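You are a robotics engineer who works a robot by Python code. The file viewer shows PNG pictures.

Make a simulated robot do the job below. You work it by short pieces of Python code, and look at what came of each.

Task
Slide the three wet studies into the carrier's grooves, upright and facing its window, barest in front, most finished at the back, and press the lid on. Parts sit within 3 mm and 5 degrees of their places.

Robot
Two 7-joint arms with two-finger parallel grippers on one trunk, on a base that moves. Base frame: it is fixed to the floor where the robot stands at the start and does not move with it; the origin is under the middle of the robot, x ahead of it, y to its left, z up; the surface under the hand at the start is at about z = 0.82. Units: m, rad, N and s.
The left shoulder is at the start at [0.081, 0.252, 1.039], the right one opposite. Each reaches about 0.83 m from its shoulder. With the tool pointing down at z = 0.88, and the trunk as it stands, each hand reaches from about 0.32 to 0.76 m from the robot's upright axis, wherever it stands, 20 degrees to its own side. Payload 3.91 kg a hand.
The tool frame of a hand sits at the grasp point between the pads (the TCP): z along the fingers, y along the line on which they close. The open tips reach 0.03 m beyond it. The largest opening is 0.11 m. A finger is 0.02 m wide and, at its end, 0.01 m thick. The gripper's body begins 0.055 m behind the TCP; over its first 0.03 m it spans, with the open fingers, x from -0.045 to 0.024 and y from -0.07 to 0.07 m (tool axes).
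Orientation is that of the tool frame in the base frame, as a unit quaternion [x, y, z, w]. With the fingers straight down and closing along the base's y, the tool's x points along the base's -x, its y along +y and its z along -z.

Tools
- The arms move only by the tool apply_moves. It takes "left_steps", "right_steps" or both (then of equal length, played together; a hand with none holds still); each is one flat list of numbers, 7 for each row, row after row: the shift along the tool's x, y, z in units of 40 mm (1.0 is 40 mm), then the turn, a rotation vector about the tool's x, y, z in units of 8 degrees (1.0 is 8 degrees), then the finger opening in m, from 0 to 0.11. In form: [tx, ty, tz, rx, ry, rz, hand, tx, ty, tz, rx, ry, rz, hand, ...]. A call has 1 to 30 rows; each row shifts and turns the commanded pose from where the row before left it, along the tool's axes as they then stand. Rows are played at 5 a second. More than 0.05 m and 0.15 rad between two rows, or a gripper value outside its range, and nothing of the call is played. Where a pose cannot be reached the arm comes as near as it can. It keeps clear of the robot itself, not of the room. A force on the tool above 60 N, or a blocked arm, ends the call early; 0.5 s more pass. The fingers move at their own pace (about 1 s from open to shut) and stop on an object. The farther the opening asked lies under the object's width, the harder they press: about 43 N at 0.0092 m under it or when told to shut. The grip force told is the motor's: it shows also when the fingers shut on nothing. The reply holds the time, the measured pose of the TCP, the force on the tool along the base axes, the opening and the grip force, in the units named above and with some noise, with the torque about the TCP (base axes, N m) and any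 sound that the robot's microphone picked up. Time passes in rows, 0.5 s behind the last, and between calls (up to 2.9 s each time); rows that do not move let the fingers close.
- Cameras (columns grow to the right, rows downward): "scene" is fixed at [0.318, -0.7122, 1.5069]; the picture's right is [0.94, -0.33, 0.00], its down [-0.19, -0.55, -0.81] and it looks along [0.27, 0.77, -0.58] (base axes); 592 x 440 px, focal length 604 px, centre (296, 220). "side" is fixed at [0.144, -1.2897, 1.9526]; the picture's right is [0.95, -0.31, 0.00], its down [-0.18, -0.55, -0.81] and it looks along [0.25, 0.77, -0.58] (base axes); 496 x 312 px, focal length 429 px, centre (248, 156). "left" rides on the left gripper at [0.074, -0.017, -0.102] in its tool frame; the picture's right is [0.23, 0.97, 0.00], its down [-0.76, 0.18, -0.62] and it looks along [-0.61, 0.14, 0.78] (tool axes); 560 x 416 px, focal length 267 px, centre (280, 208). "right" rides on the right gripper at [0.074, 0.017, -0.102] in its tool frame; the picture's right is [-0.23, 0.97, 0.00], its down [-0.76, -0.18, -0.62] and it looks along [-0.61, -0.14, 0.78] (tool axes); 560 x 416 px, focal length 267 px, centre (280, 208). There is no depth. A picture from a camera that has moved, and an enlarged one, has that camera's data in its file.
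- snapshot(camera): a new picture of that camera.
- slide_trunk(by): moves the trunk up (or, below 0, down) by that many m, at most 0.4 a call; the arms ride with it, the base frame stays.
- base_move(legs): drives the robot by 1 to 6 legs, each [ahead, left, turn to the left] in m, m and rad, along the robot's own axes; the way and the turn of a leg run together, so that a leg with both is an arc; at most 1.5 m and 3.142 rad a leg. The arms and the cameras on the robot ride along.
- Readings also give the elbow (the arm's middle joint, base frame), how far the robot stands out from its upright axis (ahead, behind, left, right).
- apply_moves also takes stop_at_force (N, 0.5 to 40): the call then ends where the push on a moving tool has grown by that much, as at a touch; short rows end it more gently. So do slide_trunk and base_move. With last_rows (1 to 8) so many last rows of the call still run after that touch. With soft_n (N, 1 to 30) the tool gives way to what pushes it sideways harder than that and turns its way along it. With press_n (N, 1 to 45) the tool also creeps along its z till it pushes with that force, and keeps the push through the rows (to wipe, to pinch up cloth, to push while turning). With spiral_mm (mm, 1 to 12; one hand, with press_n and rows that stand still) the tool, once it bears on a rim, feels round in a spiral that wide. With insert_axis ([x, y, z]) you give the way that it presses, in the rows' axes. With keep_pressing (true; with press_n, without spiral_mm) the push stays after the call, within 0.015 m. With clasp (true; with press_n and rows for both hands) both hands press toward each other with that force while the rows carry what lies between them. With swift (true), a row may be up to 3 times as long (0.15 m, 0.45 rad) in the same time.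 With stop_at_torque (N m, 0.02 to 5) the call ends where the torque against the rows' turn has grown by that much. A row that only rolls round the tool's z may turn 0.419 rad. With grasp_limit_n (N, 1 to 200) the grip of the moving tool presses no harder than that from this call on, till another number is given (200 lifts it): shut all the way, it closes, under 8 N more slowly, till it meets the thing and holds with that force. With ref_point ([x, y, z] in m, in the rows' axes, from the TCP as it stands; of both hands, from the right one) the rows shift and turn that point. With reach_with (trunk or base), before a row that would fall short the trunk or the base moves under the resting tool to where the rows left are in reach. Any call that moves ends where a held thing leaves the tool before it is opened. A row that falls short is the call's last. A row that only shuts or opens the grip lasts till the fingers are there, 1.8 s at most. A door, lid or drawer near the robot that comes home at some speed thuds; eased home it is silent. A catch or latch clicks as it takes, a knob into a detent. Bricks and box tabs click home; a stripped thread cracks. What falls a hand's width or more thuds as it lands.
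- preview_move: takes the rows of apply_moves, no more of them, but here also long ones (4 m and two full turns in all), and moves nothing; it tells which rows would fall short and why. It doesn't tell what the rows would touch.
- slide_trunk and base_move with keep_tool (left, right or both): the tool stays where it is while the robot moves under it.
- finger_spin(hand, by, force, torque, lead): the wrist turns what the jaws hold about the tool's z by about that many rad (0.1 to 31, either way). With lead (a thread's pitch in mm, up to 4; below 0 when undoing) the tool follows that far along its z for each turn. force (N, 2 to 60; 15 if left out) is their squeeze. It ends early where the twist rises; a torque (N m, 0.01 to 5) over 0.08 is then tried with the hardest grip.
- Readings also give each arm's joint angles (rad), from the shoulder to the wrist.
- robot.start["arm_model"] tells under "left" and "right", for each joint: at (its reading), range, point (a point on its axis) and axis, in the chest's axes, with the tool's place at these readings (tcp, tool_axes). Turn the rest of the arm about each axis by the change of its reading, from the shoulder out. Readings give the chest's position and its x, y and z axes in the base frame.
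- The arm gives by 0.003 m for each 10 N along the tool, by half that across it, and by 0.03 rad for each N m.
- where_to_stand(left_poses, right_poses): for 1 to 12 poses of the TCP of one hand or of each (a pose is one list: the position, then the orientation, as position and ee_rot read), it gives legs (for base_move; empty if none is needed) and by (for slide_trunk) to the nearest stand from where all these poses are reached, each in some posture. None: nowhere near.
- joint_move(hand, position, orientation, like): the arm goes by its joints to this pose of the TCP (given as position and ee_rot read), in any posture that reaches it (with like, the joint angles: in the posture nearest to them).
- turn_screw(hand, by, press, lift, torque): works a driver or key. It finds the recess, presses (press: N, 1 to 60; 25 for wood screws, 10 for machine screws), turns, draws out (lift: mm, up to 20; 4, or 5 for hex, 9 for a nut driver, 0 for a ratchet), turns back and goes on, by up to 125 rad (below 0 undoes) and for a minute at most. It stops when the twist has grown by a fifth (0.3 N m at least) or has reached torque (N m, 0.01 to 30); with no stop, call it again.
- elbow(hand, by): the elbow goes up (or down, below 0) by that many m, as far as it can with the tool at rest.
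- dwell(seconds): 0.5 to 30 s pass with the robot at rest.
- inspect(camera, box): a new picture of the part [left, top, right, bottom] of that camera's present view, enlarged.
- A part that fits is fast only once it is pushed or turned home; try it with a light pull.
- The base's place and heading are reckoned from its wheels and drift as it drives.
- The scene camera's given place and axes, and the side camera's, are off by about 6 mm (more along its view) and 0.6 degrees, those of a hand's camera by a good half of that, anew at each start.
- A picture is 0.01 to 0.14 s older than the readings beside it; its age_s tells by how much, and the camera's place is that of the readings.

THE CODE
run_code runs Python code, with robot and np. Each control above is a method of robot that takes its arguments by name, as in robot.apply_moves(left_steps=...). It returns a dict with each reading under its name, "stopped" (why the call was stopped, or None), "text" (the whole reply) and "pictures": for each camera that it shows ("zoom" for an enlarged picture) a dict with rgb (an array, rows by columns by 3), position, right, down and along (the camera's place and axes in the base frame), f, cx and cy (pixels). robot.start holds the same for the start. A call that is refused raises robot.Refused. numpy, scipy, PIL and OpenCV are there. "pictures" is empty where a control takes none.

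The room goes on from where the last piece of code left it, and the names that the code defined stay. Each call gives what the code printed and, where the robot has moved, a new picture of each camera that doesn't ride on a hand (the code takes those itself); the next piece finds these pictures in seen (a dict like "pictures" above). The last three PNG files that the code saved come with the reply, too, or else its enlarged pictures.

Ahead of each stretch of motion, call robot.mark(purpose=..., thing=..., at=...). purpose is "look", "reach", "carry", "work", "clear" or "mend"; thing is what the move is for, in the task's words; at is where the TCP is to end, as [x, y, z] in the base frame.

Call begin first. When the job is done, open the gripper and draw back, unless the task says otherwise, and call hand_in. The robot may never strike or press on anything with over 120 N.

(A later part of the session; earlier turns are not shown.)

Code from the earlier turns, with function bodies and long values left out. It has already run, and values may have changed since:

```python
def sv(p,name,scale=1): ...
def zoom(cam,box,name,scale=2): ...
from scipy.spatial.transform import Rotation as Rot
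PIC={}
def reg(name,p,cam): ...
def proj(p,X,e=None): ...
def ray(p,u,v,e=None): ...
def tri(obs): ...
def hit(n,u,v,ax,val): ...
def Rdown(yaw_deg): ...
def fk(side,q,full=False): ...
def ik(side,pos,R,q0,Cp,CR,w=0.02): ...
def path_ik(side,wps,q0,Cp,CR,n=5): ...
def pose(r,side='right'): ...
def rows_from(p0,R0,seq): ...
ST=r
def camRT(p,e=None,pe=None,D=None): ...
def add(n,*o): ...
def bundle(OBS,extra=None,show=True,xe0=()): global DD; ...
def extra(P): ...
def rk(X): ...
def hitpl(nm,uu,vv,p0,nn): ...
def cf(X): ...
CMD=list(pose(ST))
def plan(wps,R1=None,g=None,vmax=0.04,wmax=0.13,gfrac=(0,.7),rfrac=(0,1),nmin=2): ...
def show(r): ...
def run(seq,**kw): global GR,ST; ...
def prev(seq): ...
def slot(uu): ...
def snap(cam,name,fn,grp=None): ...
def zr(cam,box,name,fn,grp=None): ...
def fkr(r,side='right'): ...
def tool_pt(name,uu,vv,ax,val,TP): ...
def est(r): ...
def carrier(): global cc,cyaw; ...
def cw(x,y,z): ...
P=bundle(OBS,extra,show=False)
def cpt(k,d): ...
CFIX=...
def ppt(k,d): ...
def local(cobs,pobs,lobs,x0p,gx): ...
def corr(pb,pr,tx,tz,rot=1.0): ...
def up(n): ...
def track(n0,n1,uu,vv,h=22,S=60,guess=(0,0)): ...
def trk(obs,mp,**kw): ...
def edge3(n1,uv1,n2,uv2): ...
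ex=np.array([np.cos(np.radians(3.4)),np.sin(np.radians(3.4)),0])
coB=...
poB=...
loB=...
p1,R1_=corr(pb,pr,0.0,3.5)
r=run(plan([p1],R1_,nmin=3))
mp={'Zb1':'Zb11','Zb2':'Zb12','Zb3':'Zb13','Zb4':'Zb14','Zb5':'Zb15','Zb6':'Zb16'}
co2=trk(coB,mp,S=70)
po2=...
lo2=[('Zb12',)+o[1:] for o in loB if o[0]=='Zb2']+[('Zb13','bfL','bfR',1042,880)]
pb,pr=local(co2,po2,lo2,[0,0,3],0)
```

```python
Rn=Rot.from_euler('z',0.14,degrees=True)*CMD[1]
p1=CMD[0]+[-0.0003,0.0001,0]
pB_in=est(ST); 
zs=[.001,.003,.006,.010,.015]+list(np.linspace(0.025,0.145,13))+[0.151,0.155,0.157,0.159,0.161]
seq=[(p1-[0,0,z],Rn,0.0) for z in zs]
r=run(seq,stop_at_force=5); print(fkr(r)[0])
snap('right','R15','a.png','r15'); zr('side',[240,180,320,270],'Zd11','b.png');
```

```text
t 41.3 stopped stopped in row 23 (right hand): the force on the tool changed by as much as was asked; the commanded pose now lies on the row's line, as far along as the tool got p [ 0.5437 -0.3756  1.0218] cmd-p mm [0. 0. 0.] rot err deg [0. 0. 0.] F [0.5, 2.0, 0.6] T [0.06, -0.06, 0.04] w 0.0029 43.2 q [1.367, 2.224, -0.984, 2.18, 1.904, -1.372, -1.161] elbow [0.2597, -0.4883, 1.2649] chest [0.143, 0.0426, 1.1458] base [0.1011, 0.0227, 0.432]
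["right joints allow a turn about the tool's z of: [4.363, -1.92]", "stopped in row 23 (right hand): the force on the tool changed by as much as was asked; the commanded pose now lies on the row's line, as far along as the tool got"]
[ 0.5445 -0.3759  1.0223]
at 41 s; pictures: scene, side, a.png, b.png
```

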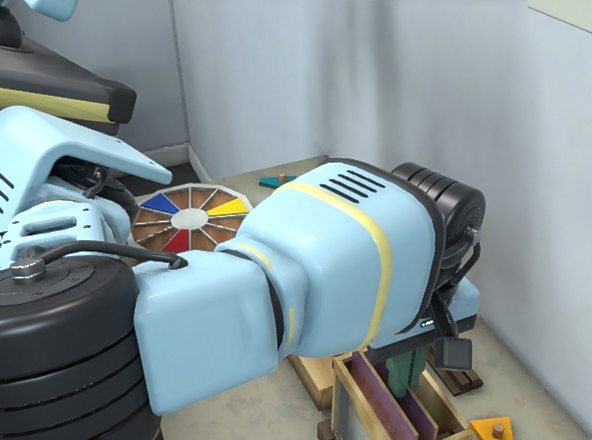

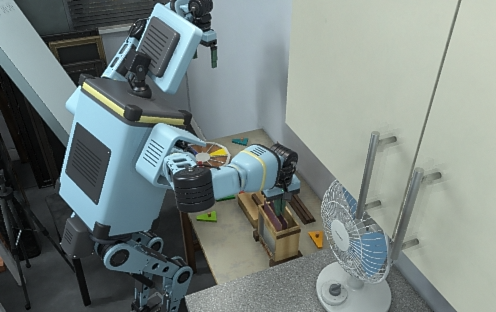

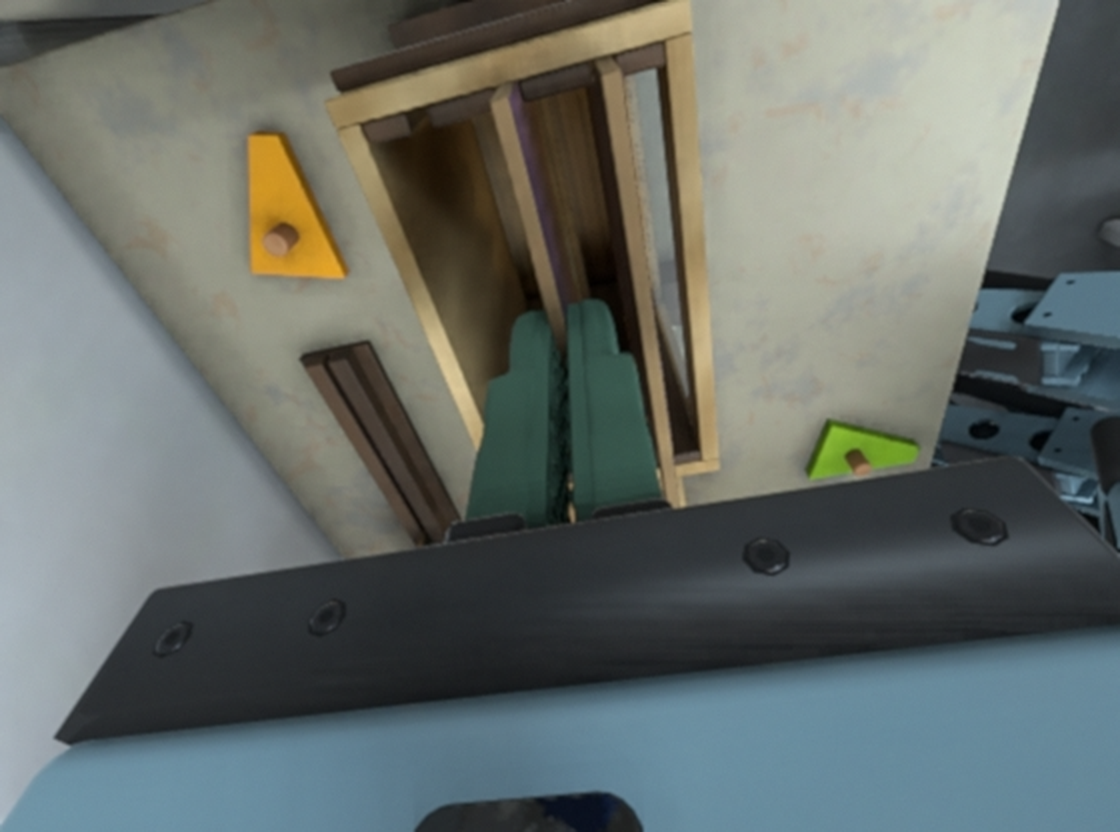

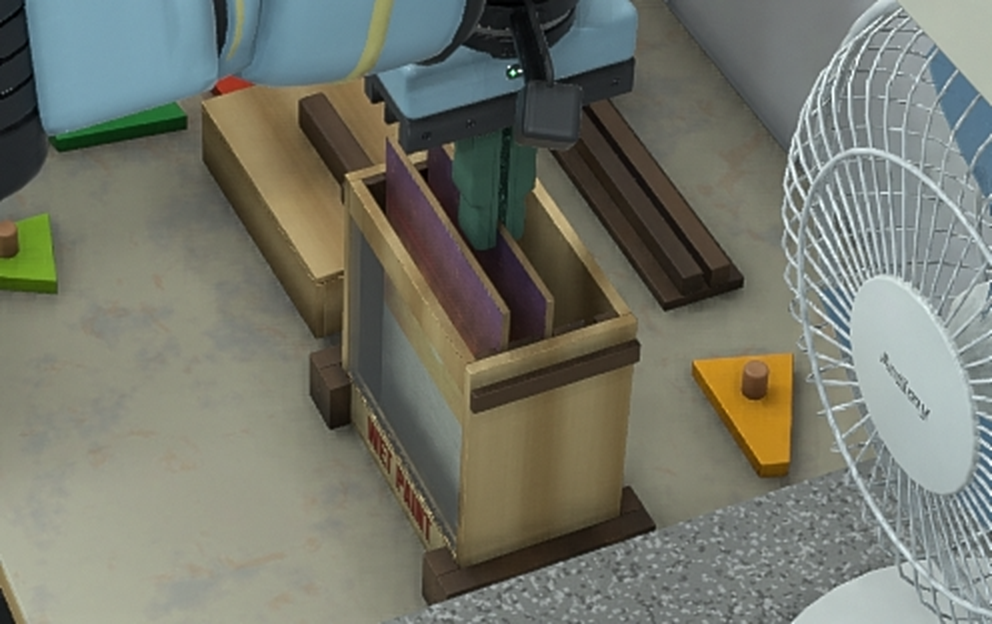

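```python
robot.mark(purpose='clear',thing='middle study (mountains and lake)',at=[float(CMD[0][0]),float(CMD[0][1]),1.06])
gC=slot(rk((P['C_tl']+P['C_tr'])/2)[1])+[-0.002,-0.002]; print(gC)
CMD[0],CMD[1]=est(ST)
r=run([(CMD[0].copy(),CMD[1],0.008),(CMD[0].copy(),CMD[1],0.008)])
robot.mark(purpose='reach',thing='most finished study',at=[float(gC[0]),float(gC[1]),1.025])
RB=Rdown(93.7)
seq=plan([CMD[0]+[0,0,0.085],[gC[0],gC[1],1.10],[gC[0],gC[1],1.058]],RB,0.03,vmax=0.036,gfrac=(.25,.8))
print(np.array([s[0] for s in seq])[:5])
r=run(seq); print(fkr(r)[0])
zr('right',[190,0,400,240],'Zc0','a.png','r16'); zr('scene',[320,300,480,440],'Zs20','c.png');
```

```text
[ 0.6877 -0.0747]
t 42.1 stopped None p [ 0.5433 -0.3783  1.0219] cmd-p mm [0.8 2.6 0.2] rot err deg [ 0.05  0.02 -0.02] F [0.2, 0.7, -0.2] T [0.0, 0.0, 0.0] w 0.008 0.1 q [1.367, 2.225, -0.986, 2.18, 1.904, -1.372, -1.164] elbow [0.2609, -0.4877, 1.264] chest [0.143, 0.0423, 1.1458] base [0.101, 0.0227, 0.432]
['right_mean force: [0.31, 0.75, 0.05]', "right joints allow a turn about the tool's z of: [4.363, -1.92]"]
[[ 0.5441 -0.3757  1.0307]
 [ 0.5444 -0.3751  1.0564]
 [ 0.5513 -0.3608  1.0854]
 [ 0.5651 -0.3318  1.0971]
 [ 0.5797 -0.301   1.1016]]
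t 45.4 stopped None p [ 0.6894 -0.0729  1.0559] cmd-p mm [-1.7 -1.8  2.1] rot err deg [-0.07 -0.25  0.3 ] F [0.2, -0.1, -0.1] T [0.02, 0.05, 0.01] w 0.0302 0.0 q [-0.182, 2.342, 0.604, 1.772, 2.136, -1.288, -0.613] elbow [0.5131, -0.3141, 1.316] chest [0.1429, 0.0422, 1.1457] base [0.101, 0.0227, 0.432]
["right joints allow a turn about the tool's z of: [3.665, -2.443]"]
[ 0.6892 -0.0732  1.0553]
at 45 s; pictures: scene, side, a.png, c.png
```

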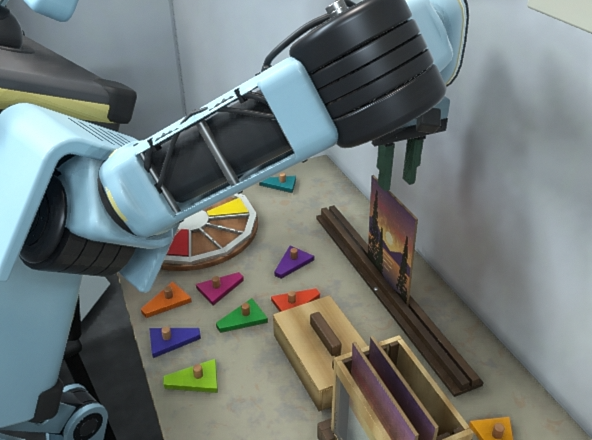

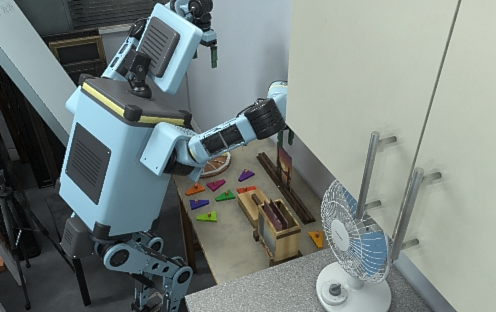

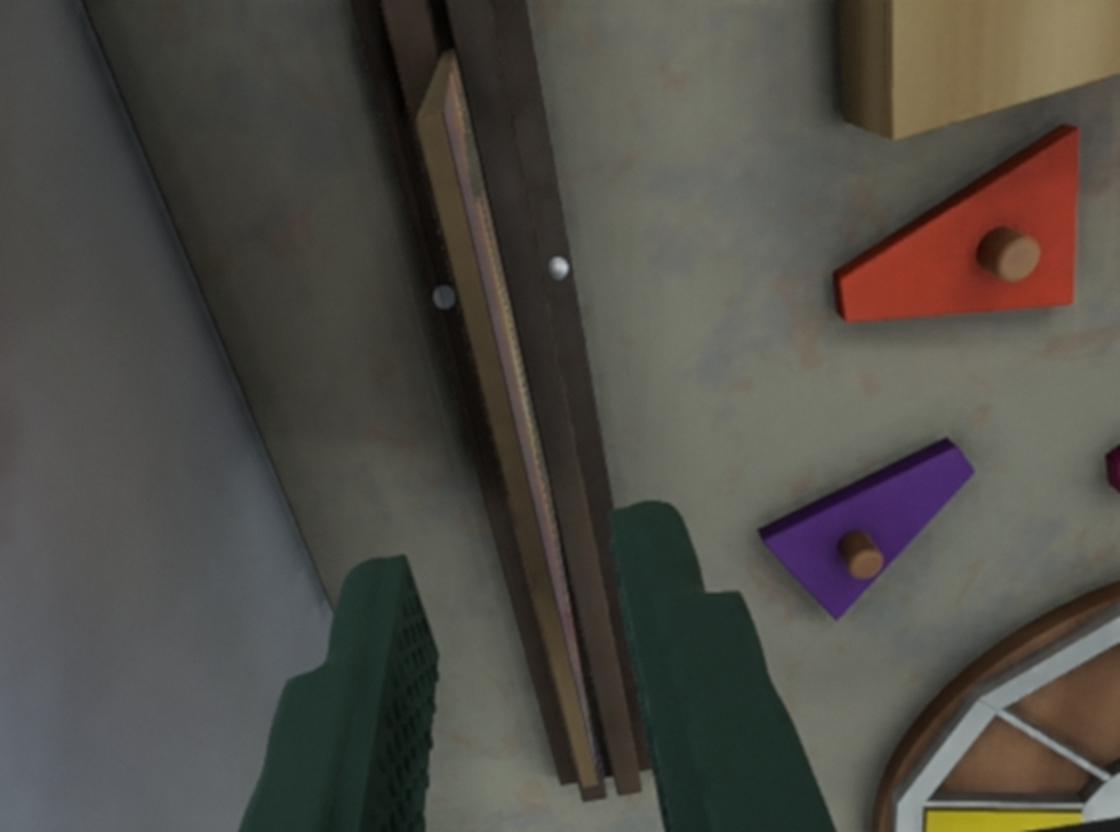

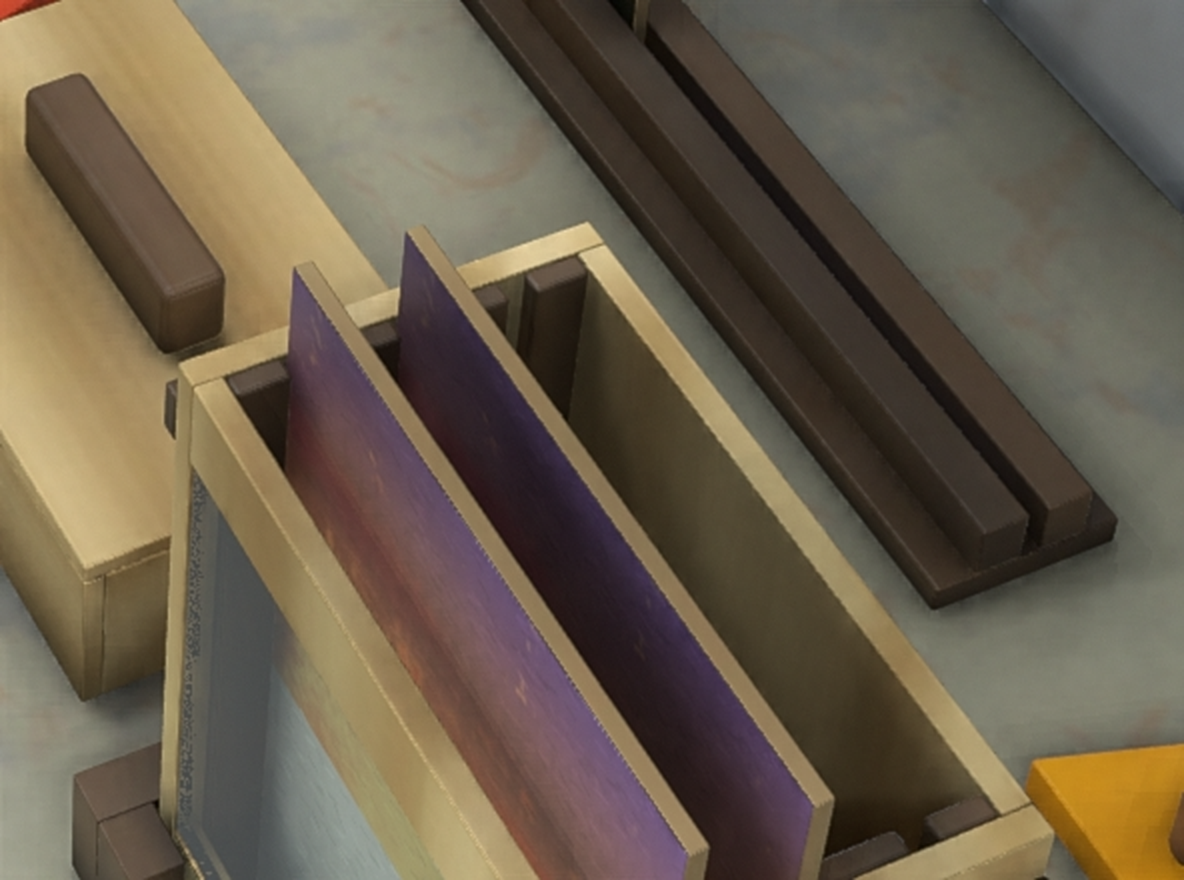

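```python
mC,yC=edge3('Zc0',(441,107),'Zc0',(597,786)); print('C',mC,yC,'cam now rel',PIC['Zc0']['position']-mC)
want=np.array([-0.0146+0.0085,-0.0775+0.0005,0.1165])
d=want-(PIC['Zc0']['position']-mC); print(d)
assert np.linalg.norm(d[:2])<0.008 and -0.036<d[2]<-0.024
CMD[0],CMD[1]=est(ST)
tg=CMD[0]+d
robot.mark(purpose='reach',thing='most finished study',at=[float(x) for x in tg])
seq=plan([tg+[0,0,.018],tg],RB,0.022,vmax=0.018,gfrac=(.3,1))
r=run(seq)
r=run([(CMD[0].copy(),CMD[1],0.0)]); print(fkr(r)[0])
zr('right',[190,10,430,250],'Zc00','a.png','r17'); print(PIC['Zc00']['position']-mC,PIC['Zc00']['along'])
zr('scene',[328,330,408,390],'Zs21','b.png'); zr('scene',[400,395,480,440],'Zs22','x.png'); zr('side',[250,195,310,245],'Zd12','c.png')
CF2=trk(CFIX,{'Zs8':'Zs21','Zs9':'Zs22','Zd6':'Zd12'},S=15,h=16)
```

```text
C [ 0.6852 -0.0741  1.0152] 3.417715933033656 cam now rel [-0.0089 -0.0748  0.1452]
[ 0.0028 -0.0022 -0.0287]
t 46.3 stopped None p [ 0.6916 -0.0754  1.029 ] cmd-p mm [ 0.5  0.2 -2.1] rot err deg [ 0.08  0.08 -0.03] F [0.4, 0.4, 0.9] T [0.02, -0.01, 0.0] w 0.0224 0.1 q [-0.22, 2.334, 0.583, 1.794, 2.093, -1.229, -0.602] elbow [0.5189, -0.3147, 1.3055] chest [0.143, 0.0423, 1.1457] base [0.101, 0.0227, 0.432]
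["right joints allow a turn about the tool's z of: [3.665, -2.443]"]
t 46.9 stopped None p [ 0.6917 -0.0754  1.0292] cmd-p mm [ 0.4  0.2 -2.3] rot err deg [-0.01  0.16  0.21] F [-0.4, -0.1, 0.6] T [-0.01, 0.02, -0.05] w 0.0032 43.0 q [-0.22, 2.334, 0.583, 1.792, 2.093, -1.229, -0.602] elbow [0.518, -0.3142, 1.3084] chest [0.143, 0.0423, 1.1457] base [0.101, 0.0227, 0.432]
['right_mean force: [0.29, -0.1, -0.2]', "right joints allow a turn about the tool's z of: [3.665, -2.443]"]
[ 0.6925 -0.0757  1.0294]
[-0.0078 -0.0781  0.1173] [ 0.1037  0.6153 -0.7814]
Zs21 oFL 99 408 0.97 | Zs21 oBL 1051 78 1.0 | Zs21 iFL 200 441 0.99 | Zs21 iBL 1031 152 0.99 | Zs21 sFL 131 466 0.96 | Zs21 sBL 1091 130 0.99 | Zs22 iBR 963 727 0.99 | Zs22 oBR 1090 769 0.98 | Zs22 sBR 1035 700 0.97 | Zd12 oFL 225 126 0.98 | Zd12 oBL 506 46 0.98 | Zd12 iFL 253 136 0.98 | Zd12 iBL 501 65 0.97 | Zd12 oFR 447 488 0.95 | Zd12 oBR 750 389 0.95 | Zd12 iFR 461 463 0.98 | Zd12 iBR 726 380 0.96 |
at 47 s; pictures: scene, side, b.png, x.png, c.png
```

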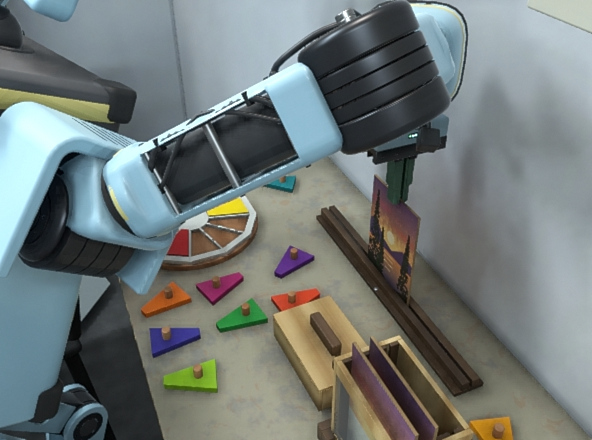

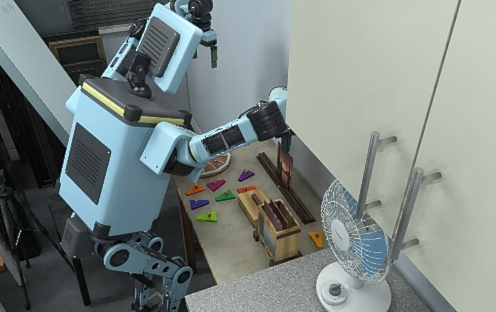

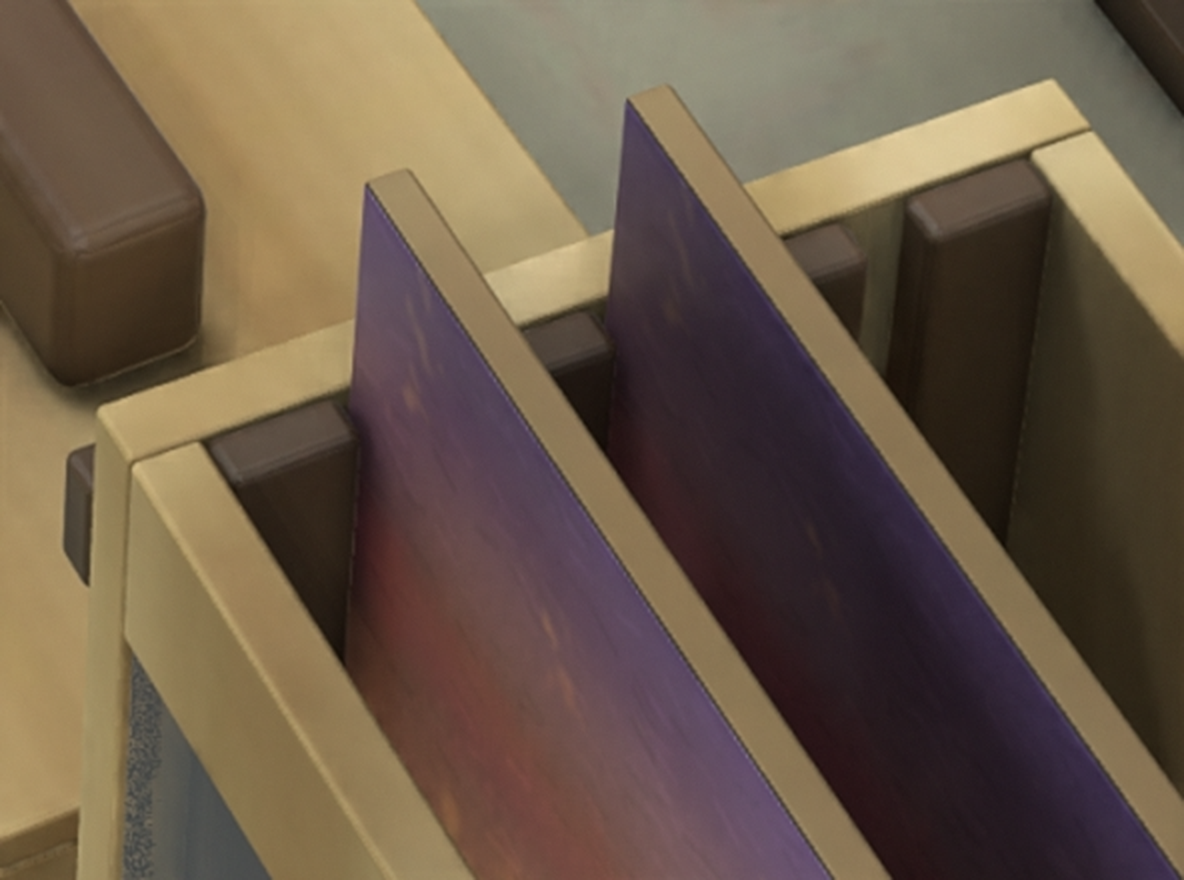

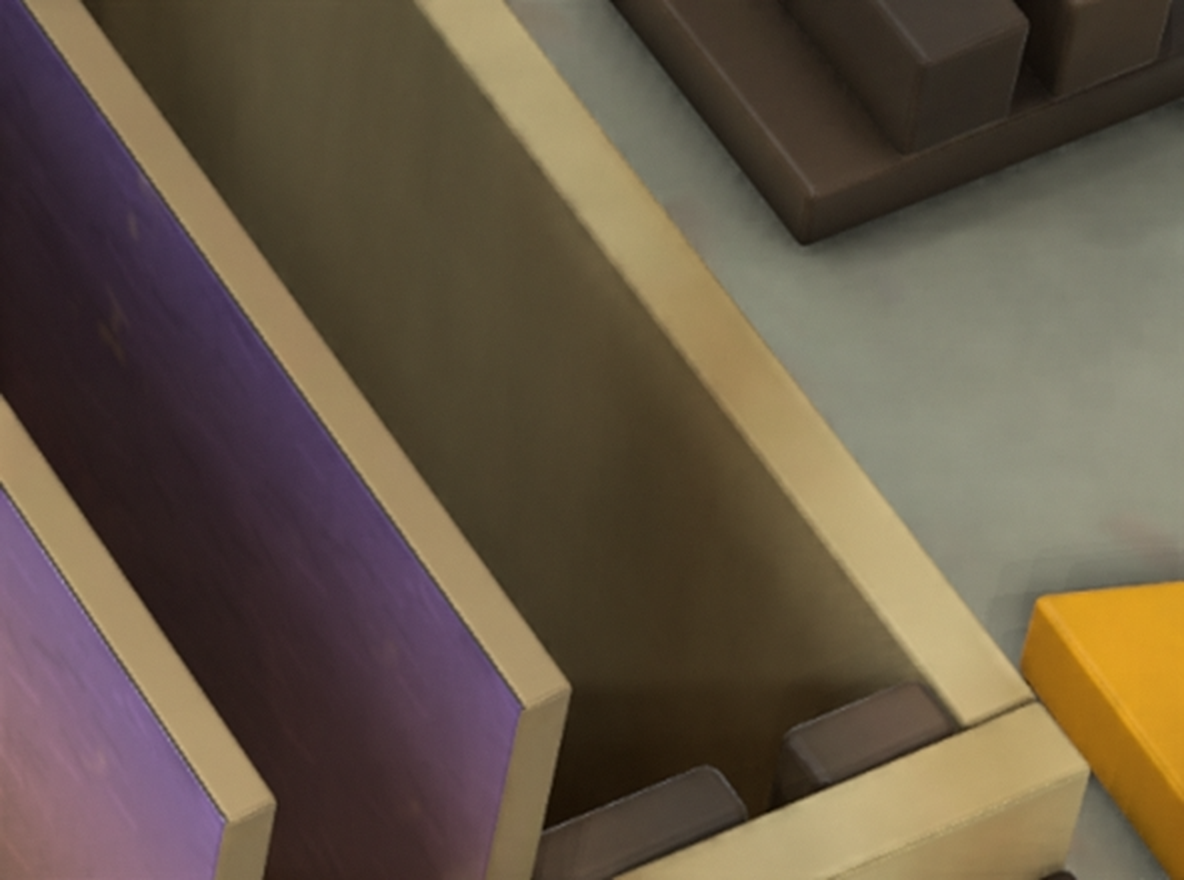

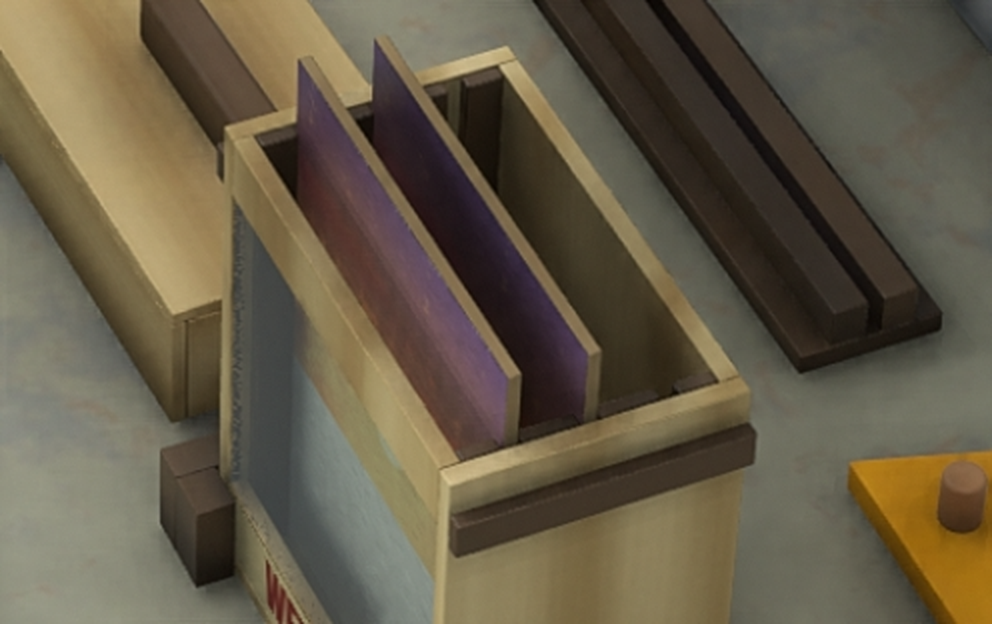

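```python
CFIX=CF2
sv(PIC['Zc00'],'a.png',2); zr('scene',[360,160,440,240],'Zs23','b.png');
```

```text
at 47 s; pictures: a.png, b.png
```

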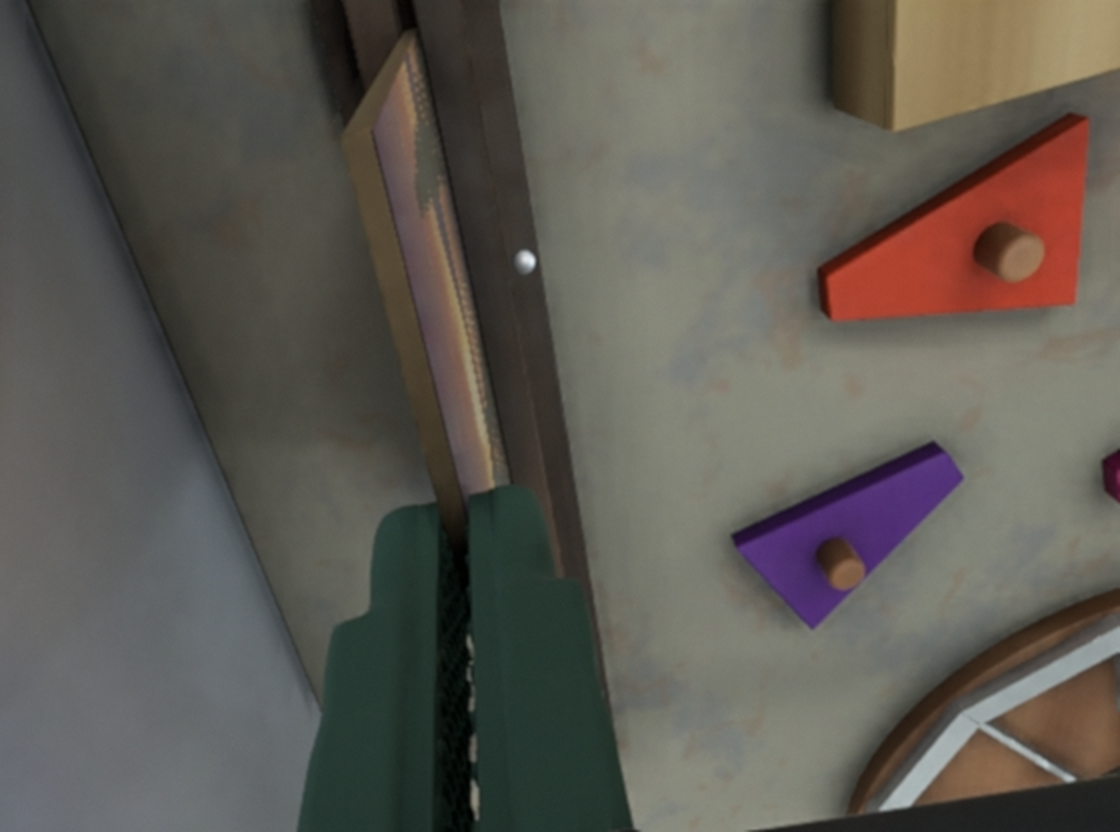

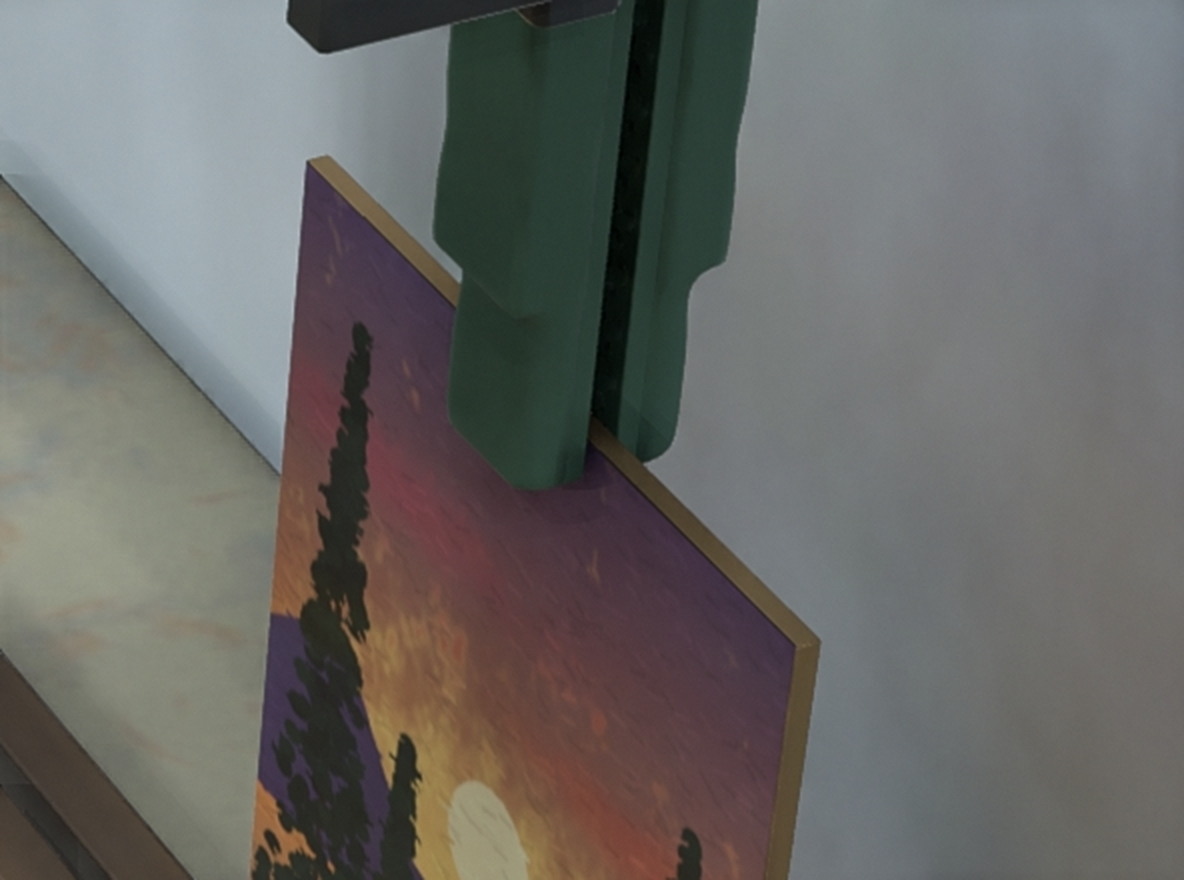

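```python
CMD[0],CMD[1]=est(ST)
tg=np.array([pB_in[0][0]-0.0006,pB_in[0][1]-0.001,1.189])+ex*0.0219
R_in2=Rot.from_euler('z',0.25,degrees=True)*pB_in[1]; print((R_in2*Rdown(90).inv()).as_rotvec(degrees=True),tg)
robot.mark(purpose='carry',thing='most finished study',at=[float(tg[0]),float(tg[1]),1.028])
p0=CMD[0].copy()
seq=plan([p0+[0,0,.10],[0.65,-0.20,1.22],[tg[0],tg[1],1.218],tg],R_in2,vmax=0.033,rfrac=(.2,.9))
print(np.array([s[0] for s in seq]))
r=run(seq); print(fkr(r)[0])
zr('right',[190,0,300,70],'Zc1','a.png','r18'); zr('right',[225,105,325,175],'Zc2','b.png','r18'); zr('scene',[345,320,425,380],'Zc3','c.png');
```

```text
[-0.2406  0.1214  3.3425] [ 0.5664 -0.3746  1.189 ]
[[ 0.6921 -0.0755  1.0374]
 [ 0.6921 -0.0756  1.0618]
 [ 0.6913 -0.078   1.0942]
 [ 0.6876 -0.0888  1.1245]
 [ 0.681  -0.1083  1.1495]
 [ 0.673  -0.1319  1.1703]
 [ 0.664  -0.1578  1.1877]
 [ 0.6534 -0.1854  1.2012]
 [ 0.6415 -0.2141  1.2106]
 [ 0.6286 -0.2434  1.2164]
 [ 0.615  -0.2729  1.2189]
 [ 0.601  -0.3022  1.2187]
 [ 0.587  -0.3315  1.2172]
 [ 0.5731 -0.3605  1.2129]
 [ 0.5664 -0.3746  1.1971]
 [ 0.5664 -0.3746  1.189 ]]
t 50.6 stopped None p [ 0.5658 -0.3774  1.1918] cmd-p mm [ 0.6  2.8 -2.8] rot err deg [ 0.    0.04 -0.31] F [0.0, 0.3, -0.6] T [-0.02, -0.01, -0.02] w 0.0026 42.8 q [1.157, 2.25, -0.431, 1.84, 2.164, -1.761, -1.251] elbow [0.2801, -0.4678, 1.3081] chest [0.1426, 0.0429, 1.1449] base [0.1011, 0.0227, 0.432]
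["right joints allow a turn about the tool's z of: [4.363, -1.745]"]
[ 0.5662 -0.377   1.1908]
at 51 s; pictures: scene, side, a.png, b.png, c.png
```

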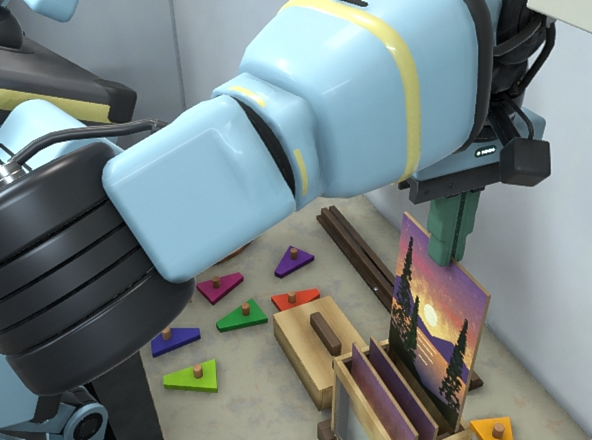

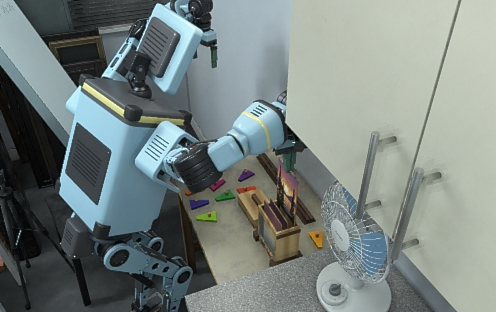

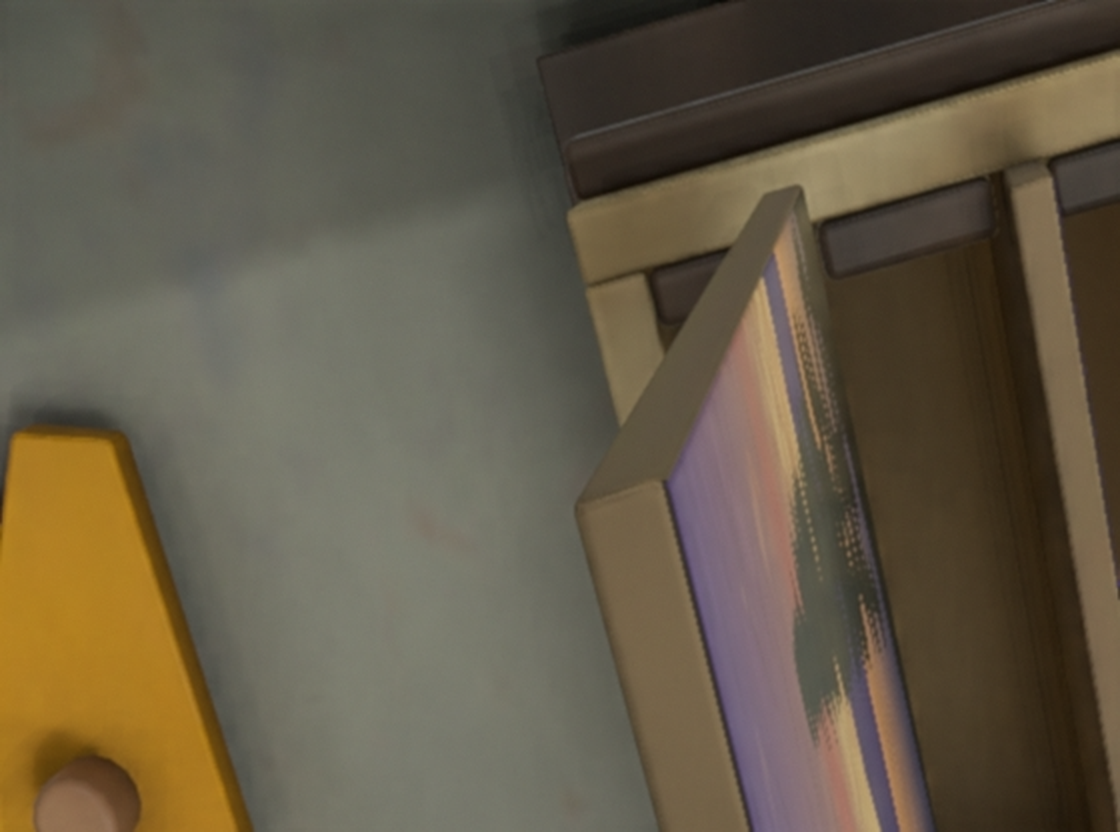

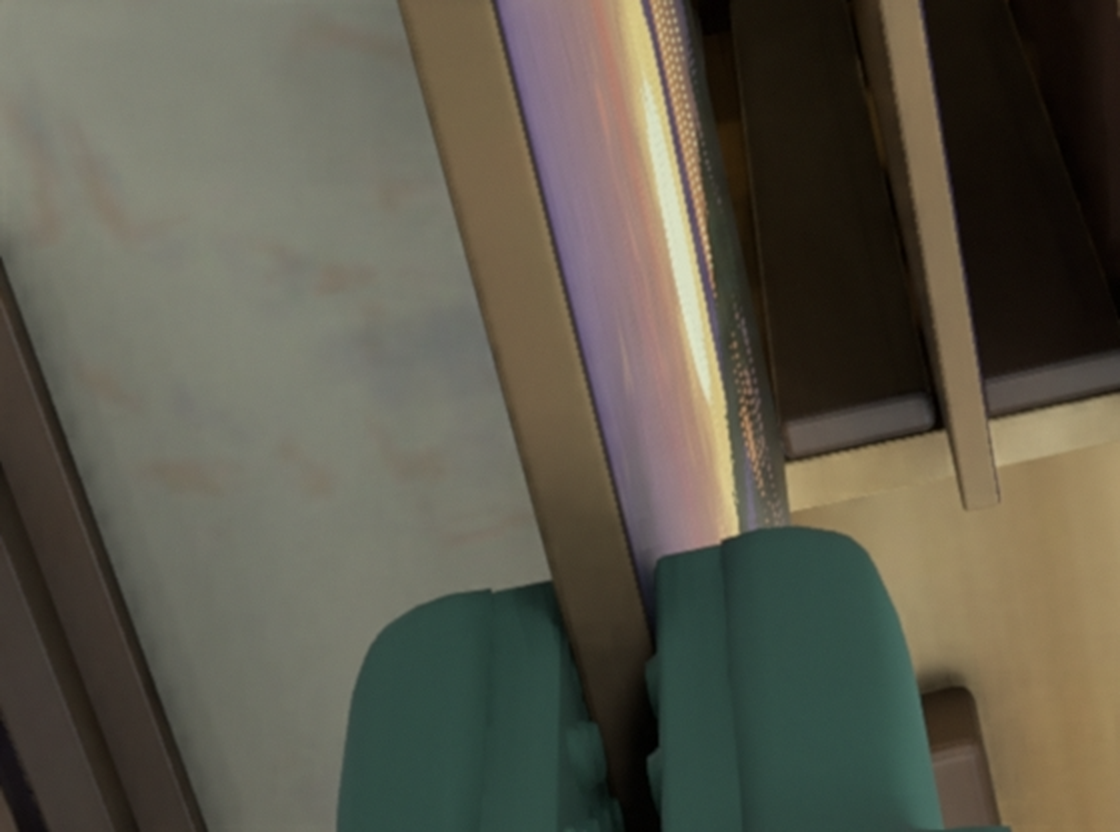

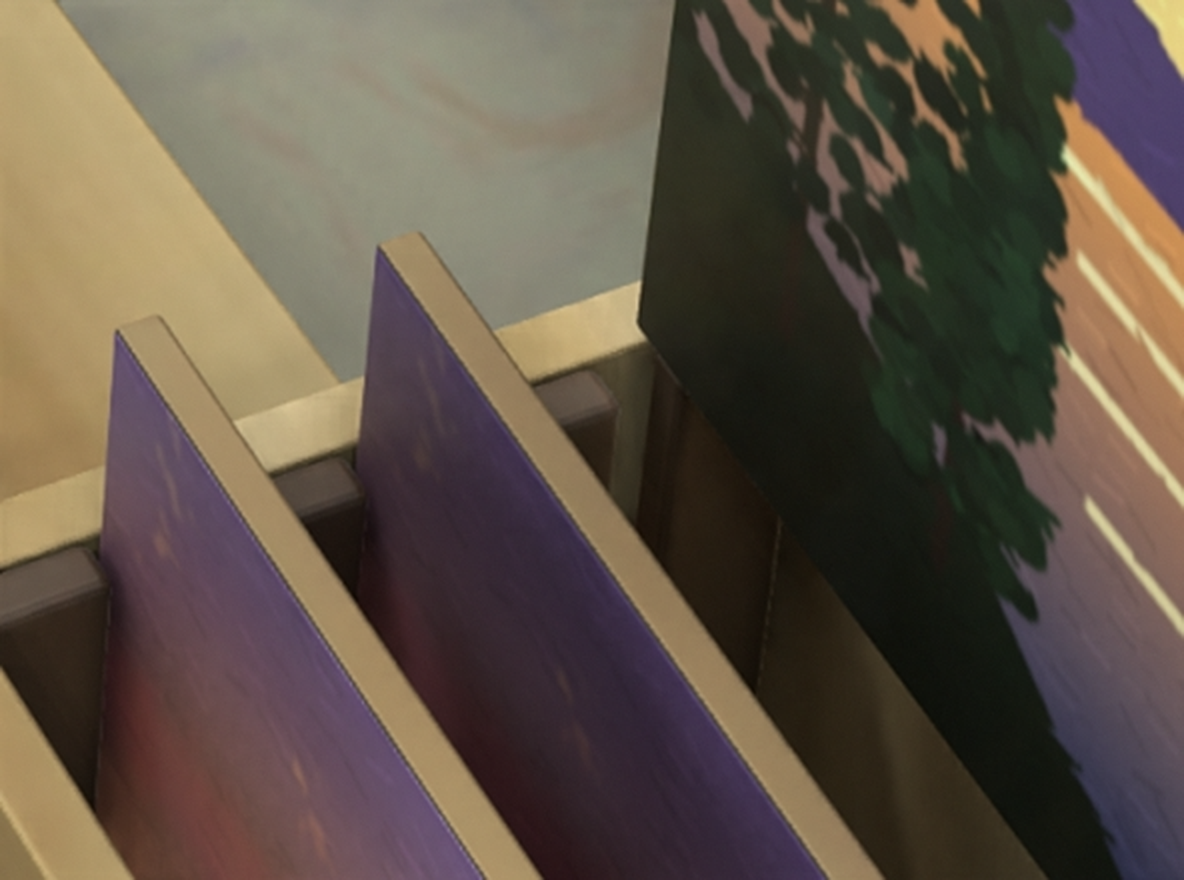

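```python
zr('right',[240,0,350,165],'Zc4','a.png','r18'); zr('scene',[370,190,510,440],'Zc5','b.png'); zr('side',[250,195,310,245],'Zc6','c.png');
```

```text
at 51 s; pictures: a.png, b.png, c.png
```

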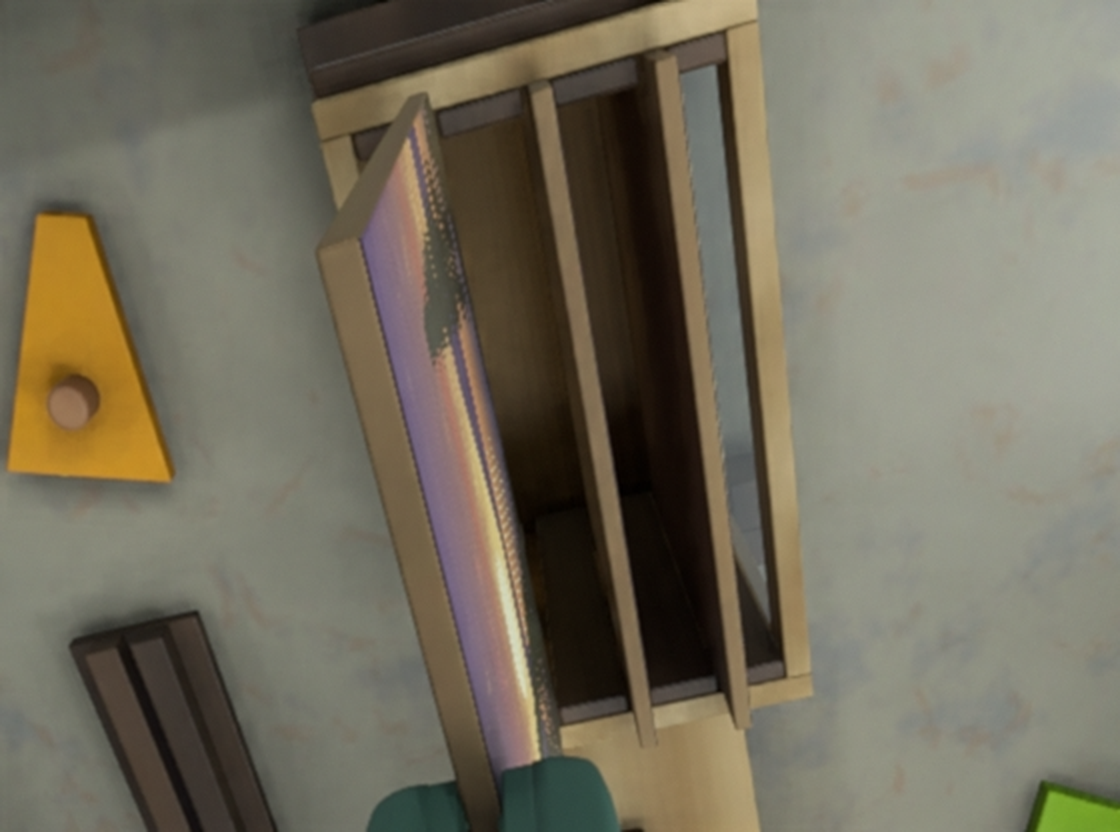

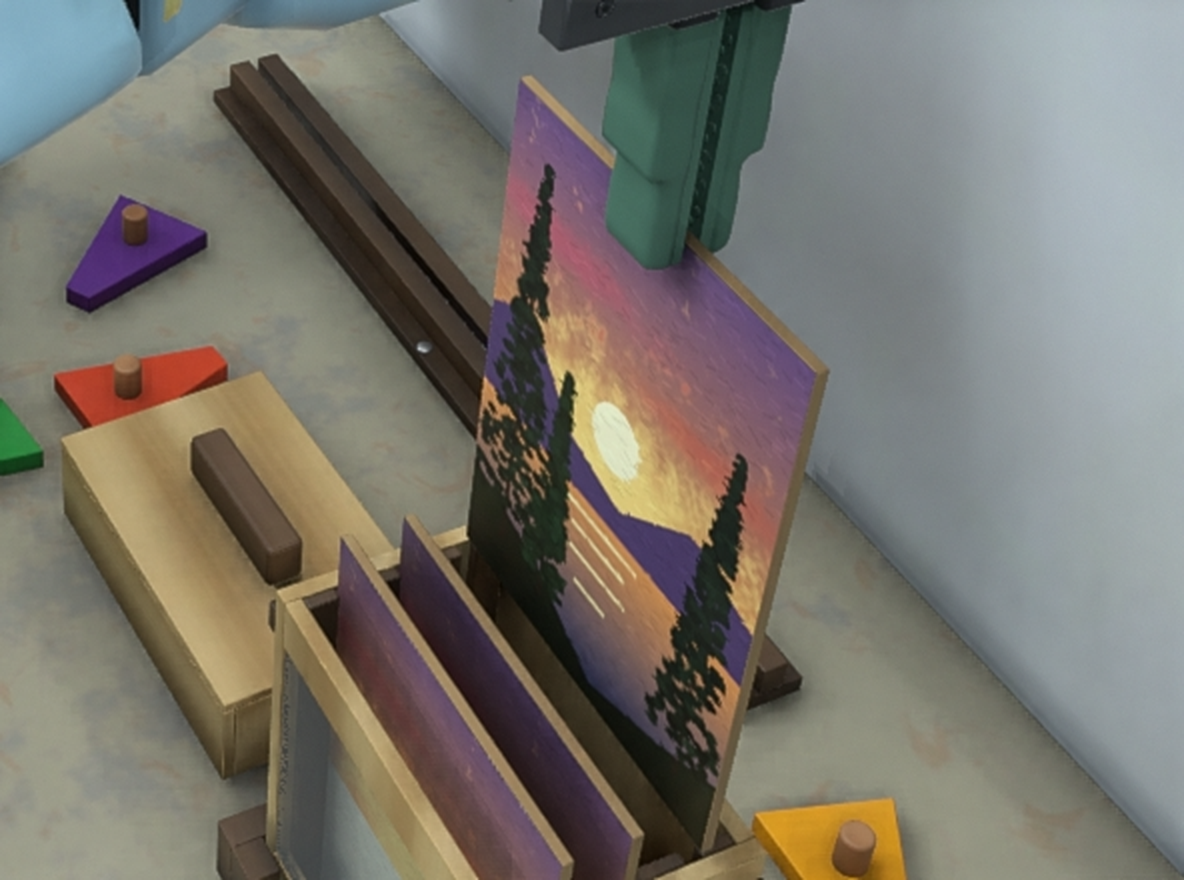

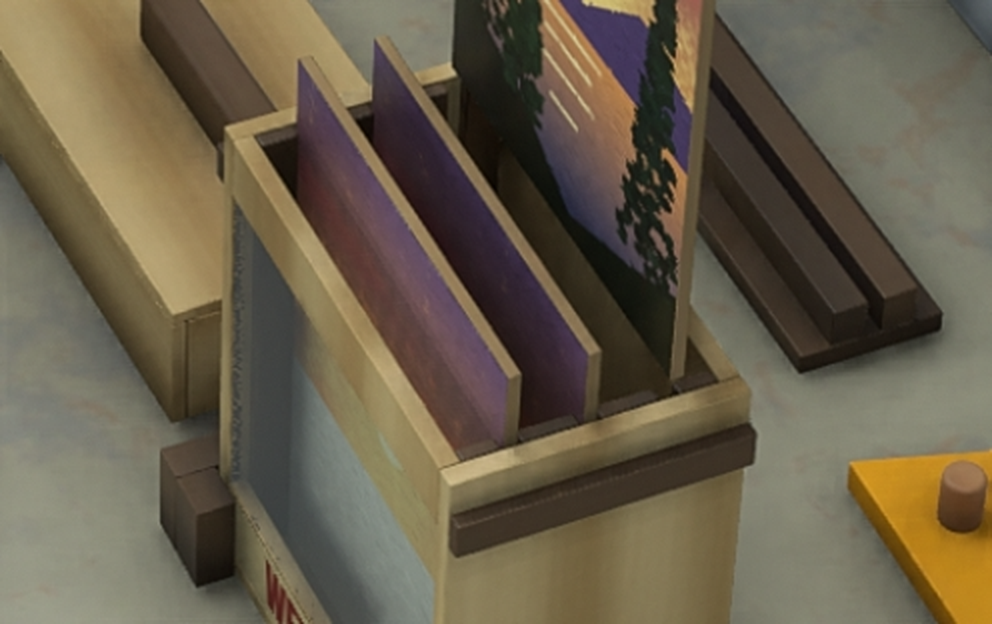

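```python
coC=[('Zc1','oBR',566,212),('Zc1','sBR',586,287),('Zc1','iBR',645,272),('Zc4','oFL',814,694),('Zc4','sFL',810,673),('Zc4','iFL',784,678),('Zc4','iFR',724,31),('Zc4','sFR',756,22)]
poC=[('Zc1','bfR',803,185),('Zc1','bbR',764,194),('Zc1','tfR',666,480),('Zc1','tbR',575,505),('Zc3','bfL',637,322),('Zc5','tfL',521,80),('Zc5','tfR',817,376),('Zc5','tbR',831,371),('Zc5','bfR',702,854),('Zc6','bfR',671,380),('Zc6','bbR',684,377)]
loC=[('Zc2','bfL','bfR',689,0),('Zc2','bfL','bfR',790,526),('Zc2','tfL','tfR',495,0),('Zc2','tfL','tfR',649,640),('Zc3','bfL','bfR',1049,880)]
pb,pr=local(coC,poC,loC,[22,-4,9],22)
```

```text
dims [ 41.63  69.64  35.97  63.68 125.61 176.31   3.66] 
bottom centre [21.01 -4.54 10.49] +- [0.14 0.16 0.31] rot deg [-0.27  0.19  0.  ] +- [0.1  0.12 0.09]
{'r18': array([-0.5, -0.5, -1.2, -0.1, -1.4, -0.4]), 'scene': array([-0.4, -0.5,  0.3,  0.1, -0.4,  3.3]), 'side': array([ 0. , -0.7, -0.1,  0.9, -0.9,  1.8])}
res [ 1.   0.6 -0.3  0.5 -1.6 -0.4 -3.   1.8 -0.8 -0.1  1.5 -0.1  2.5 -0.6  1.4 -0.2  0.2 -1.2 -0.4  0.8  0.1  0.4  0.7 -0.7  0.6  0.6  0.1 -0.1  0.
  0.4 -0.6  0.9 -1.5 -1.9 -1.5 -0.5 -1.4 -1.6  2.6 -4.2  1.9 -0.5  0.4]
bfL [-0.99 58.26 10.2 ]
bfR [ -0.99 -67.35  10.8 ]
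tfL [ -0.4   59.11 186.5 ]
tfR [ -0.39 -66.5  187.1 ]
at 51 s; pictures: none, as the robot has not moved
```

```python
p1,R1_=corr(pb,pr,21.75,4.0); p1=p1+[0,-0.0002,0]; print((p1-CMD[0])*1000)
r=run(plan([p1],R1_,nmin=3)); print(fkr(r)[0])
zr('right',[225,105,325,175],'Zc12','x.png','r19'); zr('right',[240,0,350,165],'Zc14','x.png','r19'); zr('scene',[370,190,510,440],'Zc15','x.png'); zr('side',[250,195,310,245],'Zc16','a.png')
zr('right',[190,0,300,70],'Zc11','b.png','r19'); zr('scene',[345,320,425,380],'Zc13','c.png')
mp={'Zc1':'Zc11','Zc2':'Zc12','Zc3':'Zc13','Zc4':'Zc14','Zc5':'Zc15','Zc6':'Zc16'}
co2=trk(coC,mp,S=70); po2=trk(poC,mp,S=50,h=16)
```

```text
[-0.1372  3.4299 -6.4938]
t 51.6 stopped None p [ 0.5657 -0.3718  1.1824] cmd-p mm [0.5 0.7 0.1] rot err deg [-0.12  0.1  -0.39] F [0.2, 0.0, -0.1] T [0.02, 0.01, 0.01] w 0.0026 42.7 q [1.171, 2.241, -0.445, 1.866, 2.162, -1.74, -1.232] elbow [0.2785, -0.4679, 1.3005] chest [0.1426, 0.0429, 1.1449] base [0.1011, 0.0227, 0.432]
["right joints allow a turn about the tool's z of: [4.363, -1.92]"]
[ 0.5666 -0.3718  1.1833]
Zc11 oBR 575 218 0.78 | Zc11 sBR 581 234 0.83 | Zc11 iBR 631 301 0.67 | Zc14 oFL 825 680 0.96 | Zc14 sFL 821 658 0.97 | Zc14 iFL 794 664 0.99 | Zc14 iFR 654 9 0.73 | Zc14 sFR 773 39 0.73 | 
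Zc11 bfR 829 164 0.62 | Zc11 bbR 779 147 0.85 | Zc11 tfR 666 480 0.99 | Zc11 tbR 575 505 0.98 | Zc13 bfL 606 320 1.0 | Zc15 tfL 511 91 0.98 | Zc15 tfR 800 387 0.97 | Zc15 tbR 814 382 0.98 | Zc15 bfR 715 849 0.93 | Zc16 bfR 663 382 0.84 | Zc16 bbR 676 379 0.89 |
at 52 s; pictures: scene, side, a.png, b.png, c.png
```

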